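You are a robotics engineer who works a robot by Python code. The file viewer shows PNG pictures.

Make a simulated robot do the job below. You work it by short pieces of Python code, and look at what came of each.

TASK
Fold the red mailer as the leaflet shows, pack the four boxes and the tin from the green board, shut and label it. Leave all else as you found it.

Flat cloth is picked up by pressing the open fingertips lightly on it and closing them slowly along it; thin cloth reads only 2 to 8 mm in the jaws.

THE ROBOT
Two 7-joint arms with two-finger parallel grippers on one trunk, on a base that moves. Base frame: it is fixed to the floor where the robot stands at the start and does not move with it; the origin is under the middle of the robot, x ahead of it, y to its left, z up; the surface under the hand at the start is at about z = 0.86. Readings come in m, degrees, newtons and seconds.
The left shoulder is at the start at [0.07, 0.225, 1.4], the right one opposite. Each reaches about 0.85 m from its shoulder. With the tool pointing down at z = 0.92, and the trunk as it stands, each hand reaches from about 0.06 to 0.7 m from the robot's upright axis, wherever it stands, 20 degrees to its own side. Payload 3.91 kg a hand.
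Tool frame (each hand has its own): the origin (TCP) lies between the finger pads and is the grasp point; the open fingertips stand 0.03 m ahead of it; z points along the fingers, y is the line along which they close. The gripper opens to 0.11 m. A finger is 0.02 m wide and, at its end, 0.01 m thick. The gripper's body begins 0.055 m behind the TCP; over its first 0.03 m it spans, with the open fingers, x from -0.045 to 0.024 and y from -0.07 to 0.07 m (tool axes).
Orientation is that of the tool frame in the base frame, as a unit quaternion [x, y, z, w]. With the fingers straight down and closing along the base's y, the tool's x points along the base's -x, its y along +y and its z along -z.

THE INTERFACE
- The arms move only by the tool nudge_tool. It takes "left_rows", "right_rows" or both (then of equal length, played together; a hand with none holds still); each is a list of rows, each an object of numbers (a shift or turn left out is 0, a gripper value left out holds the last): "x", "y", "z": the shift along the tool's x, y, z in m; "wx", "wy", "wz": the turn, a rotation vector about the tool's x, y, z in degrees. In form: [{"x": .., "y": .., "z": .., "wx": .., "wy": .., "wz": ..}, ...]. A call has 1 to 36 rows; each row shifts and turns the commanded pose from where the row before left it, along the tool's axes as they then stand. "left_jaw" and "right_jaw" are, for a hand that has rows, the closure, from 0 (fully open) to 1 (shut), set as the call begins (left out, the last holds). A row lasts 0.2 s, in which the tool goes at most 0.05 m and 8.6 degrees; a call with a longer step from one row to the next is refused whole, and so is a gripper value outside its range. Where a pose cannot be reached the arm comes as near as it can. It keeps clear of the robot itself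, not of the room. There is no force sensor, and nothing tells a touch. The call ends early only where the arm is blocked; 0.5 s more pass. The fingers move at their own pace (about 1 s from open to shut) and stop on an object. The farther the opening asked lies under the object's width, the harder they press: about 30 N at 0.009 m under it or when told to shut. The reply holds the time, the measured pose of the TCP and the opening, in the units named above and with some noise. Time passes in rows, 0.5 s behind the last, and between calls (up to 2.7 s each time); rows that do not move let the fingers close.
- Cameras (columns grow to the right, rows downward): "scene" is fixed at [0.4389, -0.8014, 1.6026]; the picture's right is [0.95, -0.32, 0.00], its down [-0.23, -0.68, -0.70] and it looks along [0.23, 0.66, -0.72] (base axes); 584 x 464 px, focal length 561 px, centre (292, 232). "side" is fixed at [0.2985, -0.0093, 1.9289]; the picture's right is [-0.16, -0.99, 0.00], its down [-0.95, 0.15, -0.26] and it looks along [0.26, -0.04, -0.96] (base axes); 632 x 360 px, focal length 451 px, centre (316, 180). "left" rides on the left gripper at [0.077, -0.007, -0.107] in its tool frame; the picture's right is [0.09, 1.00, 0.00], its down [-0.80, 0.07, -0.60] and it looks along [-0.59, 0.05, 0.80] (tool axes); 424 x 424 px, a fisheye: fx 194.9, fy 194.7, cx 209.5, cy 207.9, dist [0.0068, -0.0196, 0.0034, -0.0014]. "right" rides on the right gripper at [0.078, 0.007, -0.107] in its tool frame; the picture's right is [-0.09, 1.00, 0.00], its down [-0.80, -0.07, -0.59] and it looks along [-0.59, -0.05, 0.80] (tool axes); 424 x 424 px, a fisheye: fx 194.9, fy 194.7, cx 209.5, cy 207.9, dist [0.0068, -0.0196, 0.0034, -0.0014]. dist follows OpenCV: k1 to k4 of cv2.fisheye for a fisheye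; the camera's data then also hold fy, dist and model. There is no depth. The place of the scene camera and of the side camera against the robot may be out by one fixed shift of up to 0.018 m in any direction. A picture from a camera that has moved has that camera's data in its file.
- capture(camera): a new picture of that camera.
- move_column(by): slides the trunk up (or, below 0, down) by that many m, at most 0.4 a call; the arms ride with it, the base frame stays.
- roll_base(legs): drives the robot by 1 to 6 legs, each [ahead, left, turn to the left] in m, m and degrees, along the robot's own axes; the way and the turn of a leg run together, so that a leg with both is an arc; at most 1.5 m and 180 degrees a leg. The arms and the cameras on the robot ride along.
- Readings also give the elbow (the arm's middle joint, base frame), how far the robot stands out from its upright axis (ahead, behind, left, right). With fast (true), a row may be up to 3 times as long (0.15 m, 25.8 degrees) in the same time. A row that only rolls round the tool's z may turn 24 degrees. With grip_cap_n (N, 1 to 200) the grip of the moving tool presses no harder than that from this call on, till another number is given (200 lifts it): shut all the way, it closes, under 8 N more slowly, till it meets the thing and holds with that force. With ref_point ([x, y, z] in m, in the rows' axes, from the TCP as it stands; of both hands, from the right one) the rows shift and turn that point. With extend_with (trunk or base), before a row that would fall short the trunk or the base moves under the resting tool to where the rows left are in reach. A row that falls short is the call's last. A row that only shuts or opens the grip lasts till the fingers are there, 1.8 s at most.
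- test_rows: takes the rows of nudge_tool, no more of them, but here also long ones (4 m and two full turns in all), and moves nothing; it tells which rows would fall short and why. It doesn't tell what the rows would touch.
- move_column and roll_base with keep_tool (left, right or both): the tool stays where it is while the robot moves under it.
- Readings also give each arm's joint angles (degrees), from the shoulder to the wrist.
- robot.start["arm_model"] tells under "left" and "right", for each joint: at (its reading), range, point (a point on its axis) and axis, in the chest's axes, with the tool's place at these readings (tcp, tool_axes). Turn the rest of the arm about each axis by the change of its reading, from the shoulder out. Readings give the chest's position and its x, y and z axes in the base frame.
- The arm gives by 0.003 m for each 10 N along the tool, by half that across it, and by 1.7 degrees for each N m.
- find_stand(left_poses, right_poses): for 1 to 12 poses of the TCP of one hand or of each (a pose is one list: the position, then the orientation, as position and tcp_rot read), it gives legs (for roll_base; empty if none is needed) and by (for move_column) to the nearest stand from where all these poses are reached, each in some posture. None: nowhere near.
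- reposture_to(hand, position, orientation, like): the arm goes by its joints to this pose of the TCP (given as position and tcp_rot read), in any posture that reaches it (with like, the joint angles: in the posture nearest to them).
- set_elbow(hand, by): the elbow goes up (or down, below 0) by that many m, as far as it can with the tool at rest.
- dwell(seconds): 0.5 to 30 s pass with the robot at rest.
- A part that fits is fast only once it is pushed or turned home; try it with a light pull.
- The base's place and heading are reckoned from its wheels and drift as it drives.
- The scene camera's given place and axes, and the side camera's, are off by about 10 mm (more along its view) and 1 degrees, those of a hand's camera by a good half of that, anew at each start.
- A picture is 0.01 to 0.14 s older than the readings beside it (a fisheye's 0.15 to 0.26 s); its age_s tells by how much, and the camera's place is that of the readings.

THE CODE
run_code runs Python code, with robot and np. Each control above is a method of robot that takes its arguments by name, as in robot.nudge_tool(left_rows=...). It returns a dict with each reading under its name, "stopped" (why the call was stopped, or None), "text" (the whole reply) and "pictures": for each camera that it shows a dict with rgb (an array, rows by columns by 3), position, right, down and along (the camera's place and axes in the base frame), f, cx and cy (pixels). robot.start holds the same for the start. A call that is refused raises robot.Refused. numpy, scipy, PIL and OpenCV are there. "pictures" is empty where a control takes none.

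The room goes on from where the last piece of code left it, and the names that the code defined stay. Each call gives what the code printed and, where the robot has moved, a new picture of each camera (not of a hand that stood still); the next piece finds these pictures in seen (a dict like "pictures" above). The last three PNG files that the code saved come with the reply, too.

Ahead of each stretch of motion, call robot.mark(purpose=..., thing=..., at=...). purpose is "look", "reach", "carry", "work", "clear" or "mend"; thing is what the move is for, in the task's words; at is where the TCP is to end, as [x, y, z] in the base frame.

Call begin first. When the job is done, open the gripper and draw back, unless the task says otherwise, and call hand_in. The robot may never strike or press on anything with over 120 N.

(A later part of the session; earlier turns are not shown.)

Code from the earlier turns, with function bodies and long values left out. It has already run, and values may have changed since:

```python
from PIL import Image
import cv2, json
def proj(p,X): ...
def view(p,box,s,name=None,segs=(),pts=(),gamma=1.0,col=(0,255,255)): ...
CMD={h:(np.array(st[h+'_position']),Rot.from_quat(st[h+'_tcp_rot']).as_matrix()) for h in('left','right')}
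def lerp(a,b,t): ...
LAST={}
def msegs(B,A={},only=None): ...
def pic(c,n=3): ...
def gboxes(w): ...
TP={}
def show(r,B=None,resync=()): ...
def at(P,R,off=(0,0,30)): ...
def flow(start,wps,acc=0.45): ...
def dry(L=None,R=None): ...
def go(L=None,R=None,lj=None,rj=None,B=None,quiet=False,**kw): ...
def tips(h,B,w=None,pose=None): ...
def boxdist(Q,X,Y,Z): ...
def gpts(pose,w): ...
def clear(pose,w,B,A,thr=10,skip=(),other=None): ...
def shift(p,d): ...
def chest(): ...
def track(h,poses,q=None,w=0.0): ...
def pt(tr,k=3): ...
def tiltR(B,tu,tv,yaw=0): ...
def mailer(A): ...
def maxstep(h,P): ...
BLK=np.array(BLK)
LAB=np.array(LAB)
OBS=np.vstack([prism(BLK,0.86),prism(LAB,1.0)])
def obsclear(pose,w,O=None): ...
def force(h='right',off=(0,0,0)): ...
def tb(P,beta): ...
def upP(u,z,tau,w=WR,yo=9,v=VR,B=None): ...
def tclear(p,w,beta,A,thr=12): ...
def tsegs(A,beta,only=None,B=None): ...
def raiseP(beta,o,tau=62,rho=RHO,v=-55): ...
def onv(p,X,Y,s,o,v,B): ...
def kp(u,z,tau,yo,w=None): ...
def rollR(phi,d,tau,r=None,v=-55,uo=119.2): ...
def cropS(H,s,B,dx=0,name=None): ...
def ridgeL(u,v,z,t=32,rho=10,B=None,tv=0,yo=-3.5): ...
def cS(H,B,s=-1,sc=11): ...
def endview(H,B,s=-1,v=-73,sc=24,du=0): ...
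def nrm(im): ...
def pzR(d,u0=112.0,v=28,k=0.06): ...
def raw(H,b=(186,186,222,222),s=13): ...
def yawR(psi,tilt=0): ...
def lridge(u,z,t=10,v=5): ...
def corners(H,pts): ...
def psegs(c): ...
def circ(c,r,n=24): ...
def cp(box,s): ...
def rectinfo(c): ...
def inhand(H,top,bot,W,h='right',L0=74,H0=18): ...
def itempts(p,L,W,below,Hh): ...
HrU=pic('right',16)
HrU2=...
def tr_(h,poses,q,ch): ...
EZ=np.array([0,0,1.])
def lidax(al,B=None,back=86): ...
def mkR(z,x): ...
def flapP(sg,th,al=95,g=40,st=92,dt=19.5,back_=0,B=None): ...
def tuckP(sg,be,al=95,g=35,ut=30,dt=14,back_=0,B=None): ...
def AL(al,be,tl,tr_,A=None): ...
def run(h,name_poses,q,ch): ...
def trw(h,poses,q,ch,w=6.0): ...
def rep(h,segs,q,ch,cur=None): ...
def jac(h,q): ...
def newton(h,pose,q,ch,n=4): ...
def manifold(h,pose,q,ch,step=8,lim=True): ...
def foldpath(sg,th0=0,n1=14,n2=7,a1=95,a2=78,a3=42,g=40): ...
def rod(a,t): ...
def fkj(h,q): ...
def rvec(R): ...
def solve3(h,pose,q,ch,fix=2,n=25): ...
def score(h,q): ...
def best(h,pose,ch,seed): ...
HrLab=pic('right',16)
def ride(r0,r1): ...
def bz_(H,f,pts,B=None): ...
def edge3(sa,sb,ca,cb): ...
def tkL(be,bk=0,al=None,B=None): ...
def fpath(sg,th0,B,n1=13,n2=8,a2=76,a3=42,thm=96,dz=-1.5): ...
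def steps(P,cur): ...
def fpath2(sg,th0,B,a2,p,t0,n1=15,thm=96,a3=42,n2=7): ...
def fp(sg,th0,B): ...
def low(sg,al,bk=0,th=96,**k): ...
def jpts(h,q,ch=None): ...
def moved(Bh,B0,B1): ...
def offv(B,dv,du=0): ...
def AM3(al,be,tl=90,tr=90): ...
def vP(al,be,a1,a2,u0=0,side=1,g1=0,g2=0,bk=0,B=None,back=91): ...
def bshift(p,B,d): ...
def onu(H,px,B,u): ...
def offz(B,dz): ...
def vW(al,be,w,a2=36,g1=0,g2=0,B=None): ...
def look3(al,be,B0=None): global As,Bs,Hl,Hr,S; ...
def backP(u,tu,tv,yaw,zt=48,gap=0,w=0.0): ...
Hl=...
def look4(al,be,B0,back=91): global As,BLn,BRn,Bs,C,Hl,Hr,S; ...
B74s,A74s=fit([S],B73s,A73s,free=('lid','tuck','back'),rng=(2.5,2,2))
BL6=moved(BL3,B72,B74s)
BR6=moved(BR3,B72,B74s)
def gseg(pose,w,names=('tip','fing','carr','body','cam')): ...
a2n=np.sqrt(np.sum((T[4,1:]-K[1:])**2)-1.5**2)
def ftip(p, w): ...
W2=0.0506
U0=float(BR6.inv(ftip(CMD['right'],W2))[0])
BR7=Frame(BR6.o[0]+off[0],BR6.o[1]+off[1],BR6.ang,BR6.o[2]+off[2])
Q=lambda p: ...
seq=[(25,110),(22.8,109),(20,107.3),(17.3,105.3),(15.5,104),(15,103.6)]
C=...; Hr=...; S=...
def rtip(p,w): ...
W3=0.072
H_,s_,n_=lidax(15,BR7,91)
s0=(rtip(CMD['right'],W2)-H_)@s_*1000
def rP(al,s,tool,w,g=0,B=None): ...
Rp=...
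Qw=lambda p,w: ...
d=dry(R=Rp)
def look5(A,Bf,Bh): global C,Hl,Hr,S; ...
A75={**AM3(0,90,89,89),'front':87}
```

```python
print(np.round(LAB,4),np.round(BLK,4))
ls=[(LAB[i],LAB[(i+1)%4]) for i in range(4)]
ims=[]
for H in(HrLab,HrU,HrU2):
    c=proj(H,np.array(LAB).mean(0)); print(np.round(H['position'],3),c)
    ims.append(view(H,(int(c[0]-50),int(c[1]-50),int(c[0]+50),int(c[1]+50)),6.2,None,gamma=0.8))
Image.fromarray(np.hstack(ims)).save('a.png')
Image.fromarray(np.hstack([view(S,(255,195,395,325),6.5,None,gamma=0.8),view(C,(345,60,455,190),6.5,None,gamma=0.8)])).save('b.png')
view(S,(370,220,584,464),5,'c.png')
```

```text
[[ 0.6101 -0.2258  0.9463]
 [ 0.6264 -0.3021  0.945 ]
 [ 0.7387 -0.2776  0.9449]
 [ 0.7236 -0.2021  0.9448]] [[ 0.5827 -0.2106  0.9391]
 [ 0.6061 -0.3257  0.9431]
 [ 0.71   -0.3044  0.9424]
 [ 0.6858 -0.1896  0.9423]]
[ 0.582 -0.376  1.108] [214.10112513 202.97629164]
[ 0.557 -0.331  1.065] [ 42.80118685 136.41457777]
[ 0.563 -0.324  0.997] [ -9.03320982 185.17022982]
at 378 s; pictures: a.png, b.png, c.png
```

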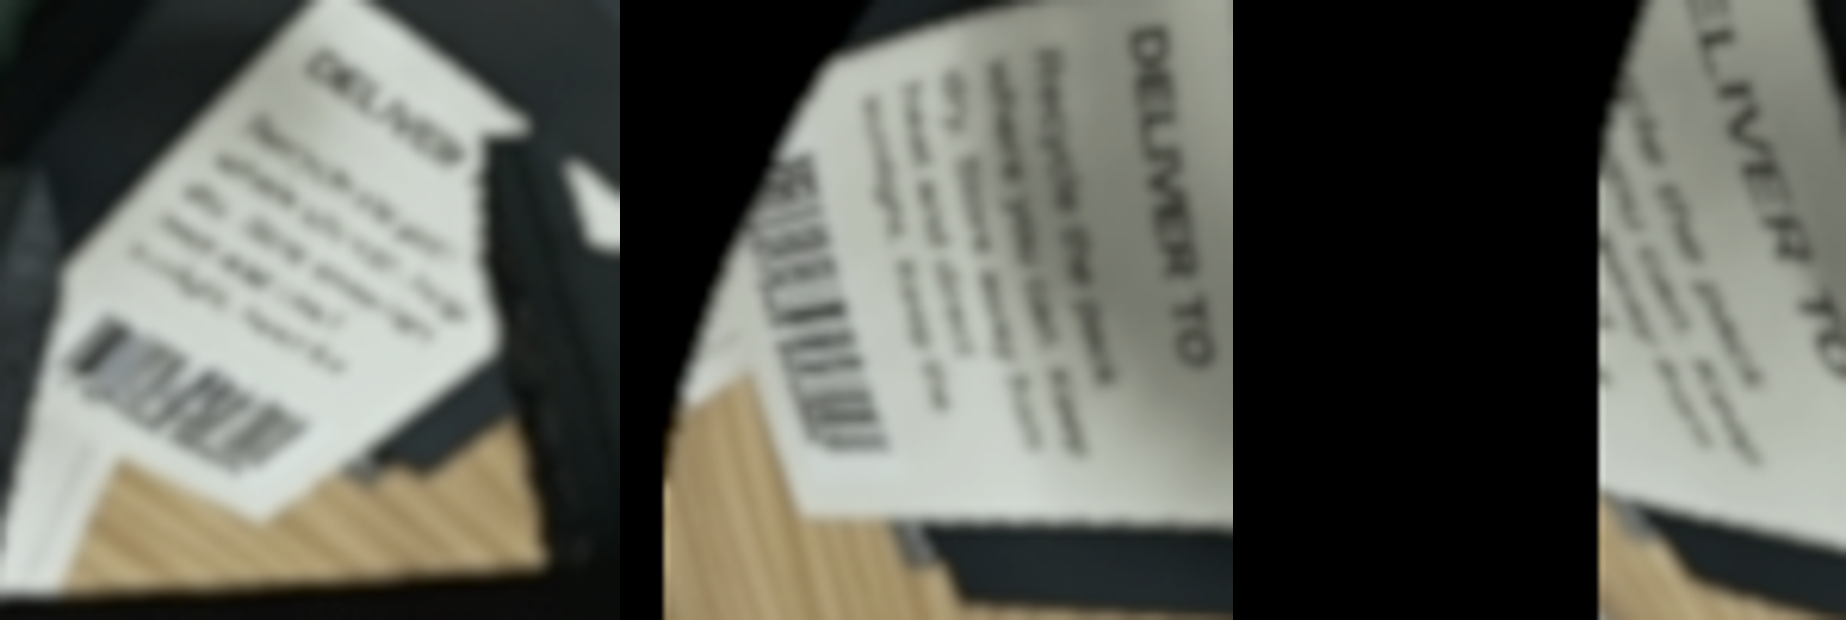

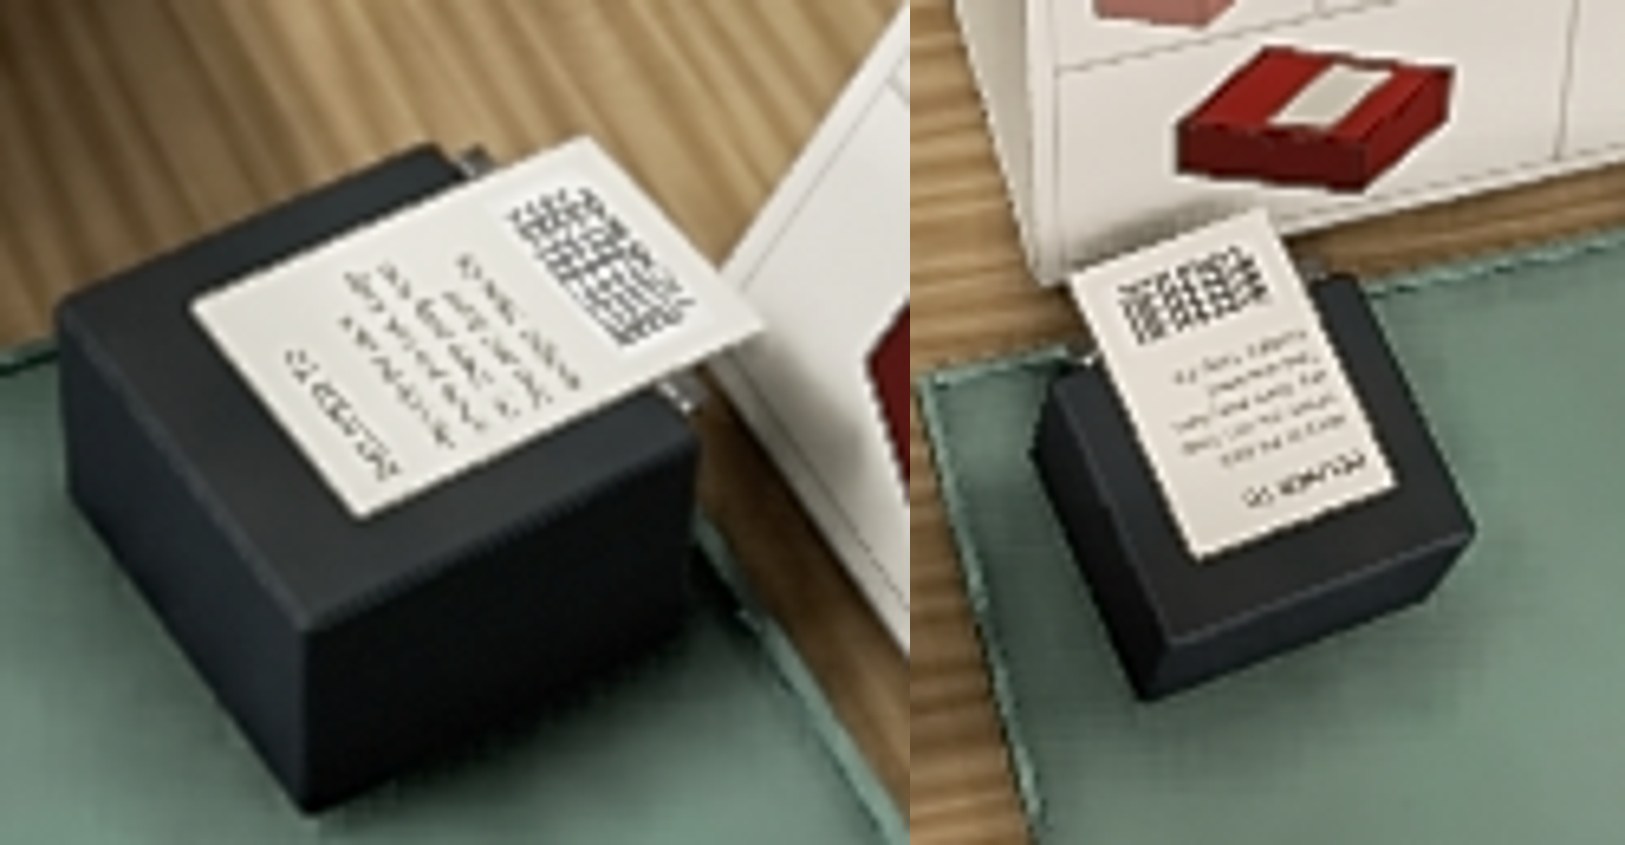

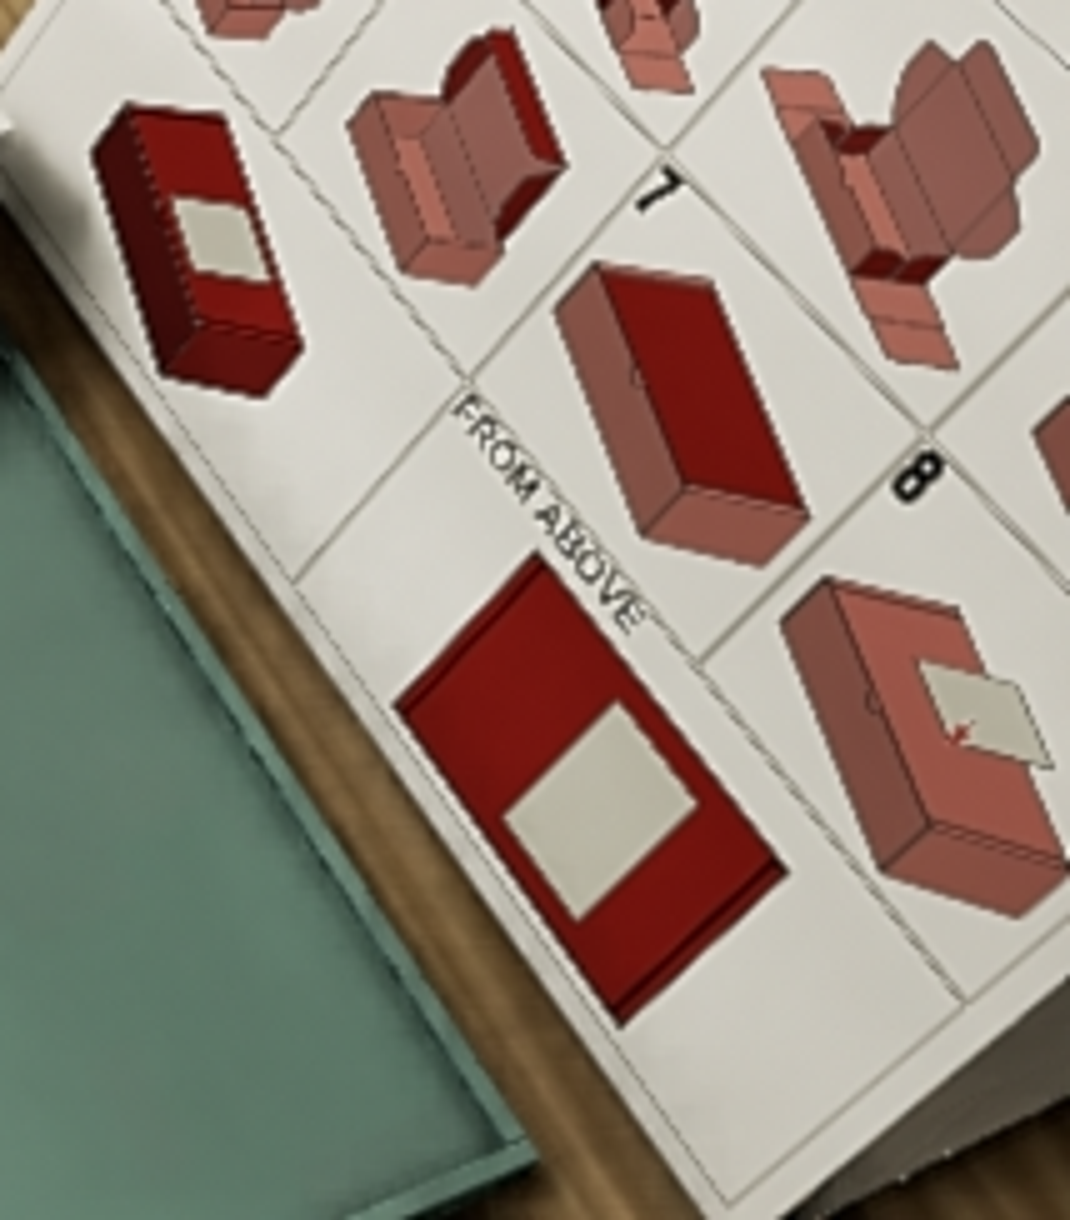

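```python
src=np.array([(535,550),(790,870),(622,1028),(395,707)],np.float32); dst=np.array([(-119.5,78),(119.5,78),(119.5,-78),(-119.5,-78)],np.float32)
Hm=cv2.getPerspectiveTransform(src,dst); lb=cv2.perspectiveTransform(np.array([[(620,702),(697,803),(578,920),(503,817)]],np.float32),Hm)[0]; print(np.round(lb,1),lb.mean(0))
NL,NR,FR,FL=np.array(LAB); ax=((FL+FR)-(NL+NR)); ax[2]=0; ax/=np.linalg.norm(ax); psiL=np.degrees(np.arctan2(ax[1],ax[0])); print('psi',psiL,'len',np.linalg.norm((FL+FR-NL-NR)/2),'w',np.linalg.norm(FL-FR),np.linalg.norm(NL-NR))
Gp=(FL+FR)/2-ax*0.013; Gp[2]=0.941; print(Gp)
ps=fkj('right',np.array([0,0,0,2,0,0,0.]))[3]; print('max wrist reach',np.linalg.norm(ps[5]-ps[1]),np.linalg.norm(fkj('right',np.array([0,0,0,2,0,0,0.]))[0]-ps[5]))
ch0=chest(); qr=np.array(LAST['r']['right_joint angles'])
BF=BR6
for dx,dy,dz in((0.09,-0.12,0),(0.09,-0.12,-0.1),(0.09,-0.12,-0.18),(0.09,-0.17,-0.1),(0.09,-0.07,-0.1)):
  for tilt in(6,12,18):
    ch=ch0+[dx,dy,dz]; st=shift(CMD['right'],[dx*1000,dy*1000,dz*1000+150])
    G=at(Gp,yawR(psiL,tilt)); Gu=shift(G,[-20,0,50])
    t=tr_('right',[lerp(st,Gu,s) for s in np.linspace(0,1,9)]+[G],qr,ch); q=t[-1][0]
    out=[np.round(q).astype(int).tolist(),round(t[-1][1],1),round(t[-2][1],1)]
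    for turn in(0,-180,180):
        sg=1 if turn==0 else -1
        Ps=[at(Gp+(BF.p(20,45*sg,74)-Gp)*s+[0,0,0.06*np.sin(np.pi*s)],yawR(psiL+(BF.ang+turn-psiL)*s,tilt)) for s in np.linspace(0,1,15)]
        t2=tr_('right',Ps,q,ch); out.append((turn,np.round(t2[-1][0]).astype(int).tolist(),round(max(x[1] for x in t2),1)))
    print(dx,dy,dz,tilt,*out)
```

```text
[[-15.   58.5]
 [ 58.2  57.3]
 [ 57.9 -58.6]
 [-18.1 -59.3]] [20.74333  -0.509675]
psi 12.039105461586637 len 0.1154091366913787 w 0.0769133289584854 0.07799766774164277
[ 0.71840404 -0.24256502  0.941     ]
max wrist reach 0.6605854174705934 0.19000328146259798
0.09 -0.12 0 6 [77, 6, -145, 15, -44, 45, 116] 0.0 0.0 (0, [77, -14, -111, 45, -67, -2, 153], np.float64(0.0)) (-180, [25, -18, -48, 63, 59, -104, 171], np.float64(14.5)) (180, [91, -16, -131, 66, -52, 23, -2], np.float64(0.0))
0.09 -0.12 0 12 [77, 17, -107, 26, -57, 12, 94] 0.0 0.0 (0, [71, -9, -98, 52, -69, -22, 149], np.float64(0.0)) (-180, [27, -21, -43, 57, 55, -106, 171], np.float64(20.1)) (180, [83, -16, -122, 53, -65, 23, -17], np.float64(0.0))
0.09 -0.12 0 18 [75, 28, -101, 44, -51, 2, 96] 0.0 0.0 (0, [69, -6, -96, 59, -67, -32, 150], np.float64(0.0)) (-180, [29, -22, -39, 53, 52, -109, 171], np.float64(4.5)) (180, [81, -21, -126, 41, -68, 35, -23], np.float64(0.0))
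0.09 -0.12 -0.1 6 [87, 12, -116, 20, -71, 24, 92] 0.0 0.0 (0, [87, -9, -100, 56, -78, -3, 156], np.float64(0.0)) (-180, [68, -22, 13, 3, 25, -100, 171], np.float64(124.6)) (180, [100, -10, -117, 74, -65, 23, -5], np.float64(0.0))
0.09 -0.12 -0.1 12 [87, 26, -101, 42, -67, 6, 97] 0.0 0.0 (0, [84, -6, -96, 63, -79, -15, 159], np.float64(0.0)) (-180, [68, -22, 13, 3, 26, -103, 171], np.float64(115.2)) (180, [96, -11, -115, 66, -71, 27, -13], np.float64(0.0))
0.09 -0.12 -0.1 18 [86, 35, -98, 56, -61, 0, 100] 0.0 0.0 (0, [83, -4, -96, 69, -77, -22, 163], np.float64(0.0)) (-180, [68, -22, 12, 3, 27, -105, 171], np.float64(106.1)) (180, [94, -15, -117, 57, -74, 36, -19], np.float64(0.0))
0.09 -0.12 -0.18 6 [97, 15, -118, 28, -77, 26, 94] 0.0 0.0 (0, [98, -9, -101, 61, -81, 8, 161], np.float64(0.0)) (-180, [77, -22, 11, 3, 28, -111, 171], np.float64(142.1)) (180, [109, -8, -112, 78, -70, 30, -4], np.float64(0.0))
0.09 -0.12 -0.18 12 [95, 28, -100, 45, -76, 7, 97] 0.0 0.0 (0, [96, -6, -97, 68, -82, -3, 164], np.float64(0.0)) (-180, [76, -22, 11, 3, 29, -114, 171], np.float64(137.4)) (180, [104, -9, -109, 69, -78, 32, -12], np.float64(0.0))
0.09 -0.12 -0.18 18 [94, 36, -97, 59, -70, 2, 102] 0.0 0.0 (0, [94, -4, -95, 74, -83, -12, 168], np.float64(0.0)) (-180, [76, -22, 11, 3, 29, -114, 171], np.float64(139.8)) (180, [104, -13, -113, 61, -79, 42, -18], np.float64(0.0))
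0.09 -0.17 -0.1 6 [87, 8, -110, 21, -73, 18, 95] 0.0 0.0 (0, [84, -22, -98, 38, -79, -4, 150], np.float64(0.0)) (-180, [67, -22, 21, 3, 21, -96, 171], np.float64(138.8)) (180, [95, -19, -114, 60, -71, 23, -9], np.float64(0.0))
0.09 -0.17 -0.1 12 [87, 22, -100, 44, -68, 4, 102] 0.0 0.0 (0, [83, -17, -96, 49, -78, -13, 156], np.float64(0.0)) (-180, [67, -22, 21, 3, 22, -98, 171], np.float64(131.3)) (180, [94, -22, -117, 52, -72, 33, -14], np.float64(0.0))
0.09 -0.17 -0.1 18 [85, 30, -98, 57, -62, -3, 105] 0.0 0.0 (0, [82, -15, -95, 56, -77, -22, 160], np.float64(0.0)) (-180, [67, -22, 21, 3, 24, -101, 171], np.float64(124.2)) (180, [92, -22, -117, 46, -75, 37, -20], np.float64(5.1))
0.09 -0.07 -0.1 6 [89, 14, -129, 20, -65, 36, 94] 0.0 0.0 (0, [91, 0, -106, 69, -73, 1, 160], np.float64(0.0)) (-180, [68, -22, 5, 3, 29, -104, 171], np.float64(113.9)) (180, [107, -4, -126, 86, -54, 26, 1], np.float64(0.0))
0.09 -0.07 -0.1 12 [87, 29, -103, 38, -67, 10, 91] 0.0 0.0 (0, [84, 4, -96, 74, -79, -15, 160], np.float64(0.0)) (-180, [68, -22, 4, 3, 30, -106, 171], np.float64(103.0)) (180, [97, -1, -114, 76, -71, 24, -13], np.float64(0.0))
0.09 -0.07 -0.1 18 [86, 38, -99, 52, -61, 3, 94] 0.0 0.0 (0, [83, 5, -96, 80, -77, -23, 163], np.float64(0.0)) (-180, [68, -22, 4, 3, 30, -109, 171], np.float64(93.3)) (180, [96, -4, -116, 68, -73, 33, -18], np.float64(0.0))
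at 378 s; pictures: none, as the robot has not moved
```

```python
P0=CMD['left']; R0=CMD['right']
Lp=[bshift(P0,BL6,d) for d in((0,4,1.5),(-1,11,6),(-5,18,16),(-12,22,30),(-20,23,42))]
Rp=[bshift(R0,BR6,d) for d in((0,0,0),(0,0,2),(0,0,10),(3,0,24),(8,1,38))]
for p in Lp: print(clear(p,0,BL6,A75,thr=12))
d=dry(L=Lp,R=Rp); print(d)
if d.startswith('every'):
    robot.mark(purpose='clear',thing='red mailer lid',at=[float(x) for x in Rp[-1][0]])
    r=go(L=Lp,R=Rp,B=BR6)
    look5(A75,B74s,BR6)
```

```text
{'tip/back': 1.3, 'fing/back': -2.6, 'tip/lid': 4.0, 'fing/lid': -2.0}
{'fing/back': 4.4, 'tip/back': 7.8, 'fing/lid': 4.3, 'tip/lid': 7.8}
{}
{}
{}
every row is in reach
left pos [0.6184 0.2231 0.9772] ('box', [-74.6, 106.6, 116.2]) err [1.9 0.8 1.3] rot [ 0.   0.1 -0.1] w 0.0001 q [53.5, 19.1, -54.7, 48.0, -49.6, -8.1, 56.0]
right pos [0.4485 0.1262 0.9926] ('box', [22.8, -63.0, 131.6]) err [-0.4  0.2  0.7] rot [ 0.2  0.2 -0.2] w 0.072 q [89.6, 10.5, -116.2, 81.4, -61.8, -2.7, 71.4]
t 380.1 chest [-0.0519, 0.1573, 1.3938] base [-0.0637, 0.155, -0.5]
at 380 s; pictures: scene, right, left, side, b.png, a.png, c.png
```

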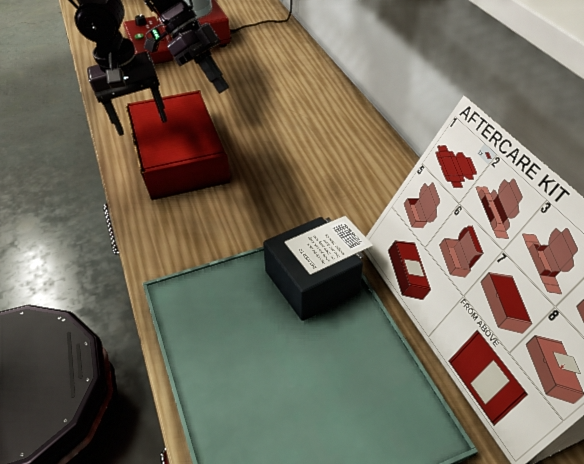

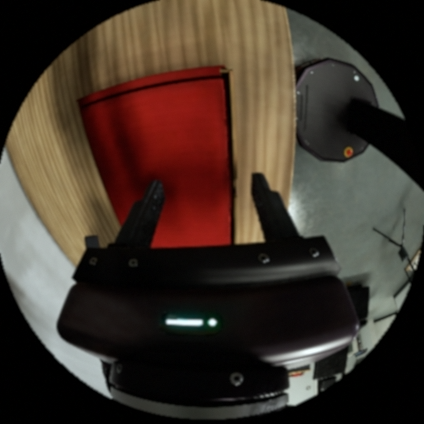

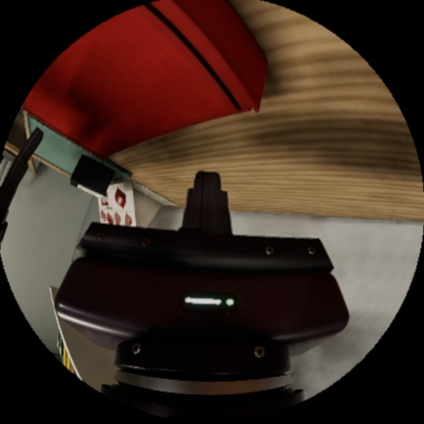

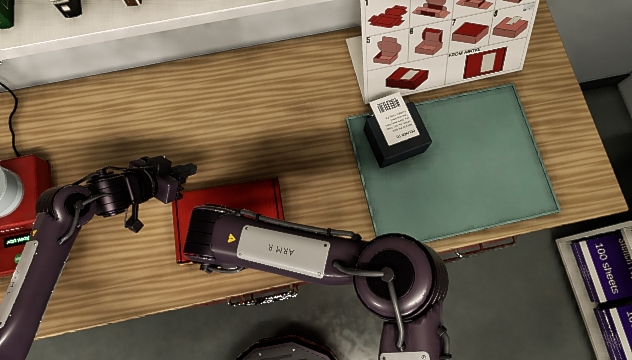

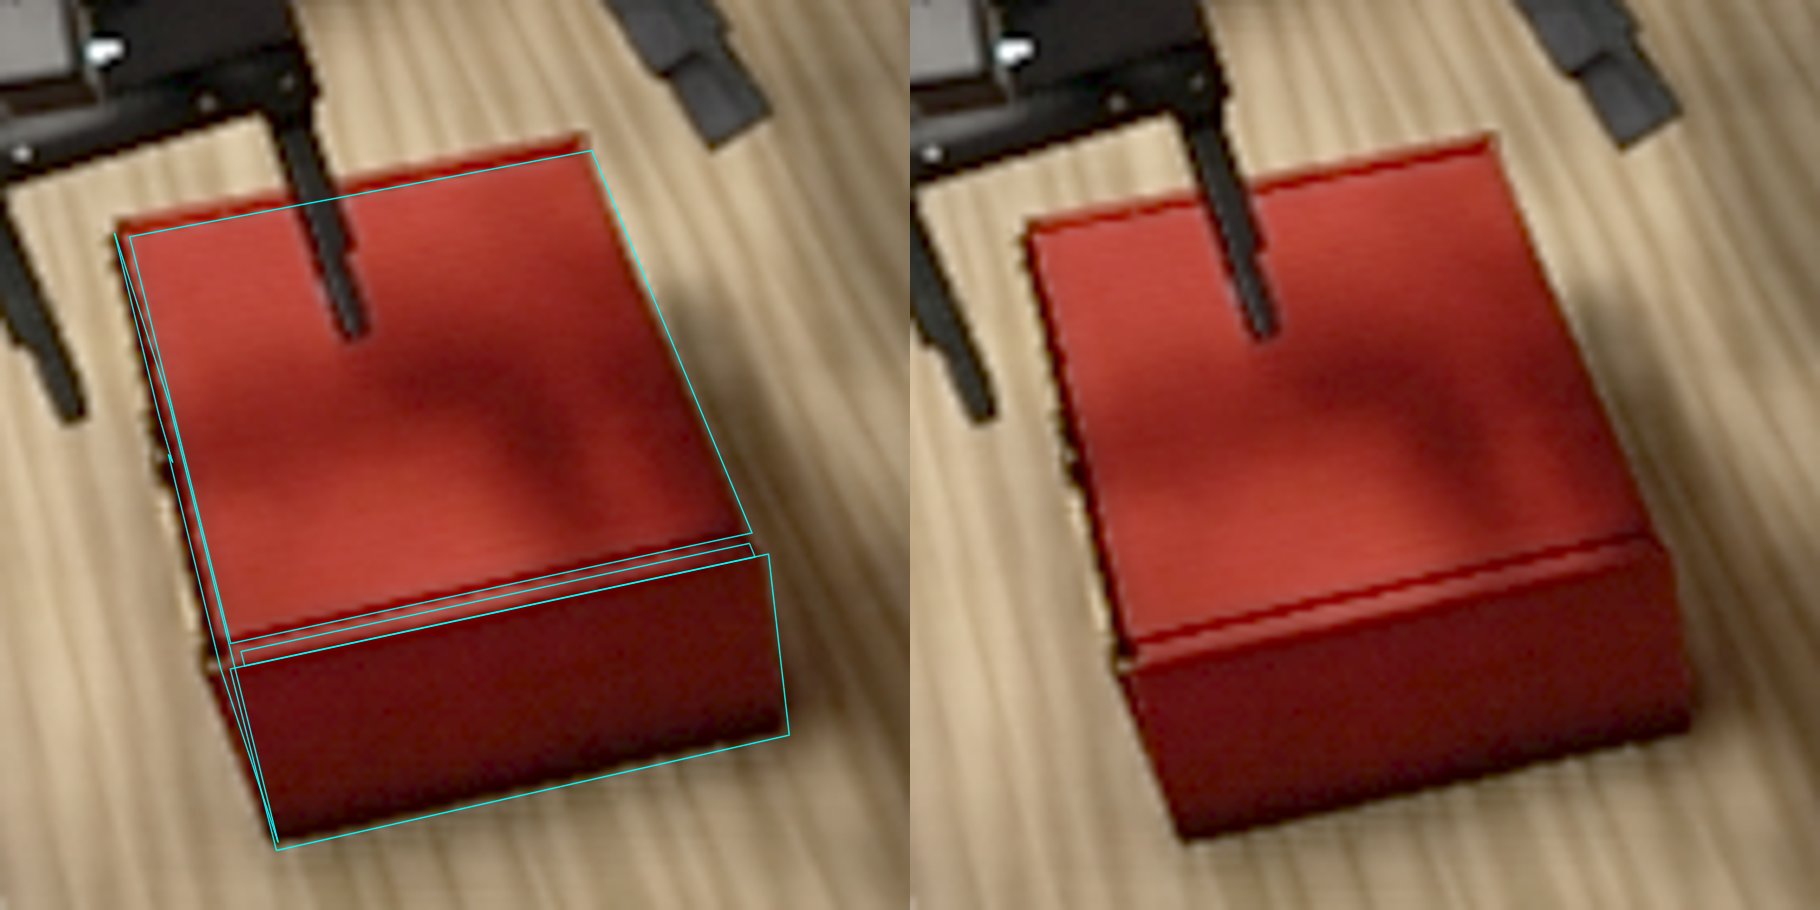

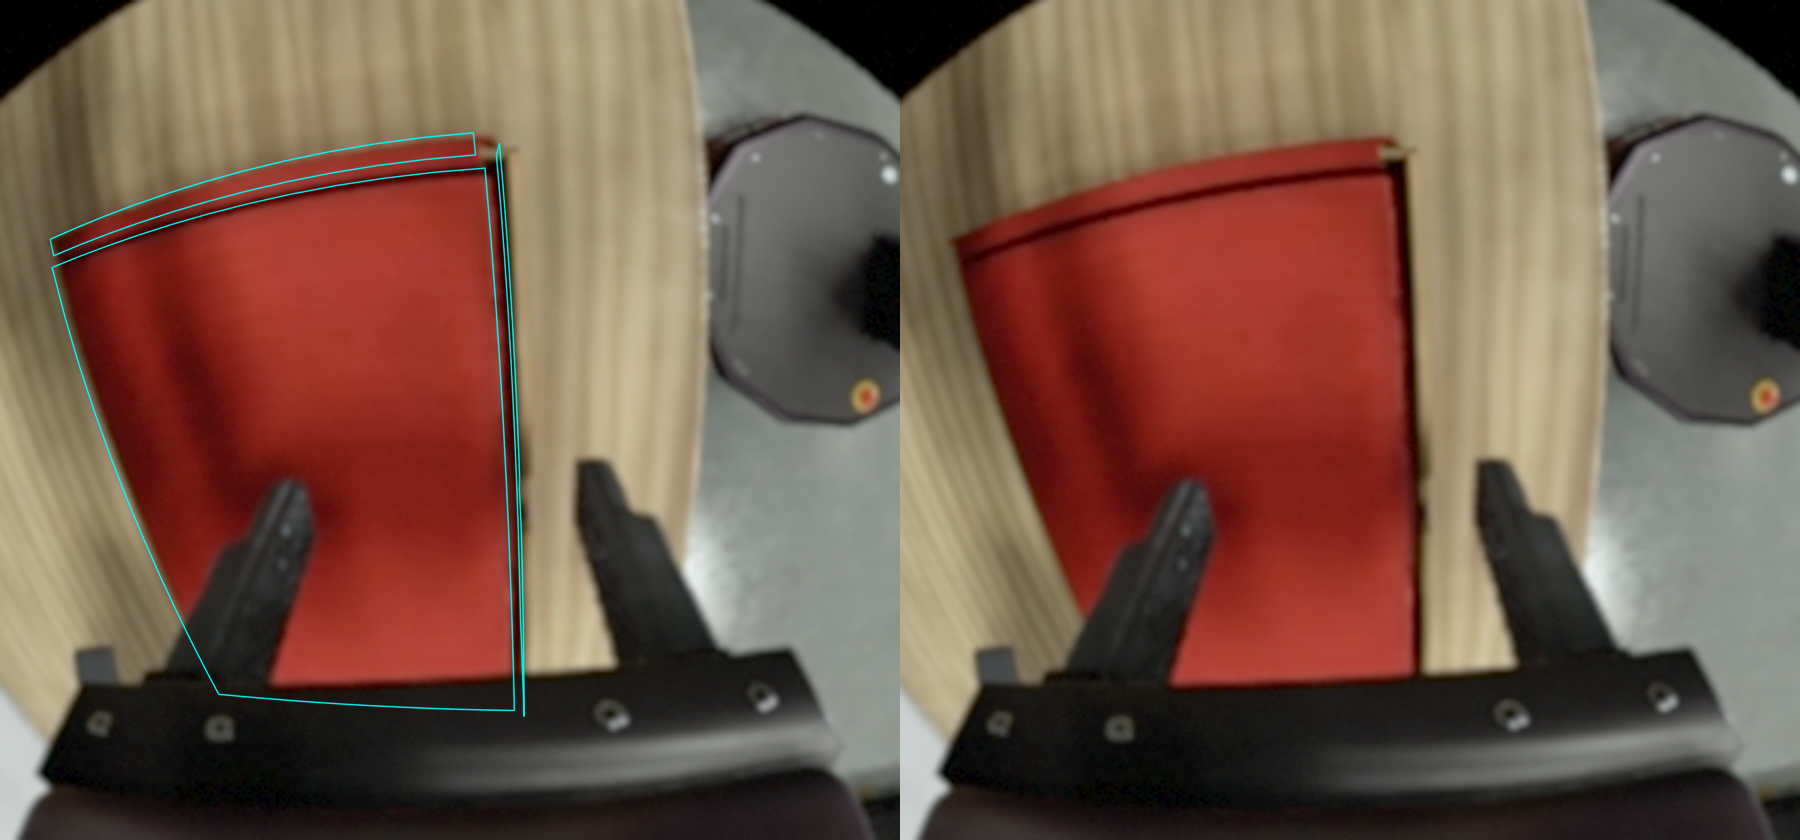

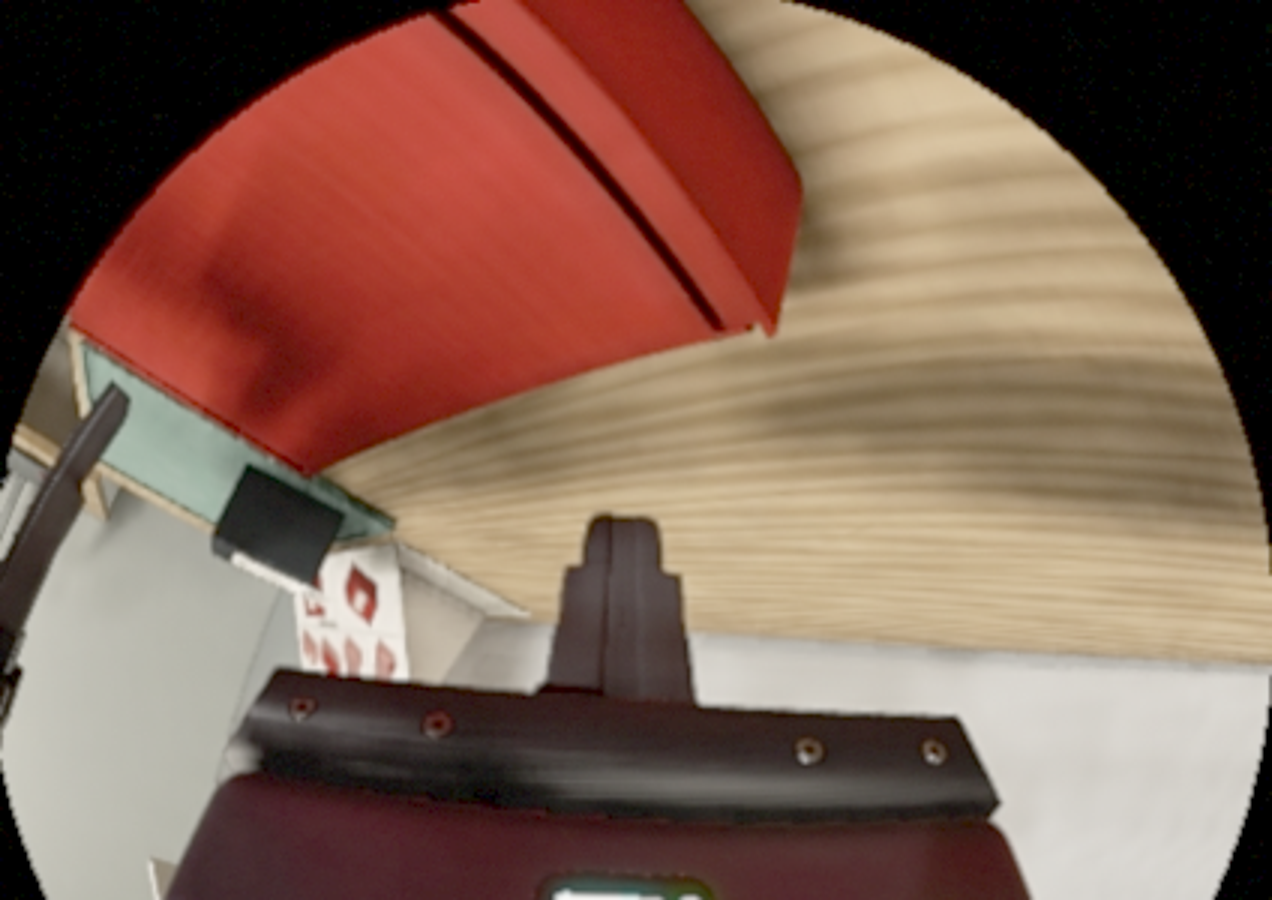

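```python
S_shut=S
TL=13
Gl=at(Gp,yawR(psiL,TL)); Gu=shift(Gl,[-18,-4,52]); mv=np.array([0.09,-0.12,0])
Gpre=(Gu[0]-mv,Gu[1])
park=(np.array([0.40,0.49,1.09]),tiltR(BL6,15,42,-15))
Lp=flow(CMD['left'],[(bshift(CMD['left'],BL6,(-60,0,65)),0.2,0.05),(park,0.2)])
mid=lerp(CMD['right'],Gpre,0.3); mid=(mid[0]+[0,0,0.025],mid[1])
Rp=flow(CMD['right'],[(mid,0.2,0.06),(Gpre,0.2)])
print(len(Lp),len(Rp),maxstep('left',Lp),maxstep('right',Rp))
for p in Lp:
    c=clear(p,0.11,BL6,A75,thr=20)
    if c: print('L',c)
for p in Rp:
    c=clear(p,0.11,BR6,A75,thr=20)
    if c: print('R',c)
print([obsclear(p,0.11,OBS)[0] for p in Rp[::3]],[obsclear((Gpre[0]+mv*s,Gpre[1]),0.11,OBS)[0] for s in(0,.25,.5,.75,1)],[clear((park[0]+mv*s,park[1]),0.11,BL6,A75,thr=60) for s in(0.5,1)])
pt(track('right',Rp),4); pt(track('left',Lp),4)
d=dry(L=Lp,R=Rp); print(d)
```

```text
12 13 (np.float64(0.037), np.float64(3.4)) (np.float64(0.028), np.float64(6.8))
[296, 240, 157, 85, 52] [52, 45, 45, 46, 48] [{}, {}]
   [89, 12, -116, 80, -62, -2, 72] 0.0 0.0
   [91, 25, -112, 79, -62, -1, 84] 0.0 0.0
   [88, 31, -109, 67, -60, 2, 95] 0.0 0.0
   [85, 31, -107, 51, -59, 6, 102] 0.0 0.0
   [85, 31, -107, 51, -59, 6, 102] 0.0 0.0
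   [54, 20, -54, 47, -51, -7, 56] 0.0 0.0
   [43, 43, -43, 81, -56, -13, 69] 0.0 0.0
   [14, 74, -30, 113, -38, -14, 83] 0.0 0.0
   [7, 101, -41, 124, -10, -11, 93] 0.0 0.0
every row is in reach
at 380 s; pictures: scene, side
```

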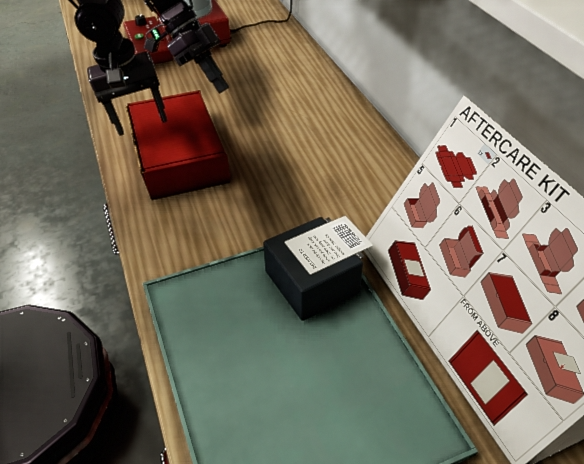

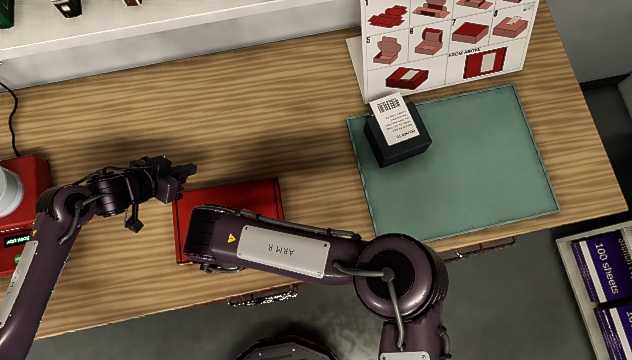

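```python
robot.mark(purpose='reach',thing='label',at=[float(x) for x in Gl[0]])
r0=go(L=Lp,R=Rp,lj=0.0,rj=1-0.098/0.11)
C0=pic('side'); S0=pic('scene')
if not r0.get('stopped'):
    r1=robot.roll_base(legs=[[0.091,-0.119,0]]); ride(r0,r1); show(r1); print(r1['text'][:300])
    S=pic('scene');C=pic('side');Hr=pic('right')
    tp=[BR6.p(*t) for t in tips('right',BR6)]
    view(Hr,(90,20,340,270),5,'a.png',ls,pts=tp,gamma=0.8)
    view(S,(255,125,425,325),6,'b.png',ls,pts=tp,gamma=0.8)
    view(C0,(150,165,305,280),8,'c.png',gamma=0.7)
```

```text
left pos [0.4005 0.4897 1.0913]  err [ 0.5 -0.3  1.3] rot [0.2 0.  0.1] w 0.1099 q [6.8, 104.8, -41.1, 126.5, -8.5, -11.2, 95.9]
right pos [ 0.6056 -0.1279  1.0244]  err [1.8 0.1 2.2] rot [ 0.2 -0.  -0.2] w 0.0981 q [85.2, 31.2, -104.4, 52.0, -60.9, 5.0, 101.2]
t 383.2 chest [-0.0547, 0.1585, 1.3859] base [-0.0637, 0.155, -0.5]
left pos [0.4961 0.3682 1.0928]  err [-5.4 -3.7  2.8] rot [ 0.2 -0.1  0.2] w 0.1099 q [6.8, 105.0, -41.3, 126.6, -8.3, -11.2, 95.8]
right pos [ 0.6985 -0.2483  1.0225]  err [-3.6 -1.3  0.2] rot [0.4 0.1 0.1] w 0.0981 q [85.2, 31.2, -104.5, 52.0, -60.9, 4.9, 101.2]
t 385.1 chest [0.0418, 0.0379, 1.386] base [0.0361, 0.0394, -0.8]
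clock: 385.1
left_position: [0.4942, 0.3694, 1.0925]
left_tcp_rot: [0.123, 0.917, -0.079, 0.371]
left_gripper_width: 0.1099
left_joint angles: [6.8, 105.0, -41.3, 126.6, -8.3, -11.2, 95.8]
left_elbow: [0.1167, 0.5533, 1.4516]
right_position: [0.6984, -0.2493, 1.023]
right_tcp_rot: [-0.103, 0.988, 0.
at 385 s; pictures: scene, right, left, side, a.png, b.png, c.png
```

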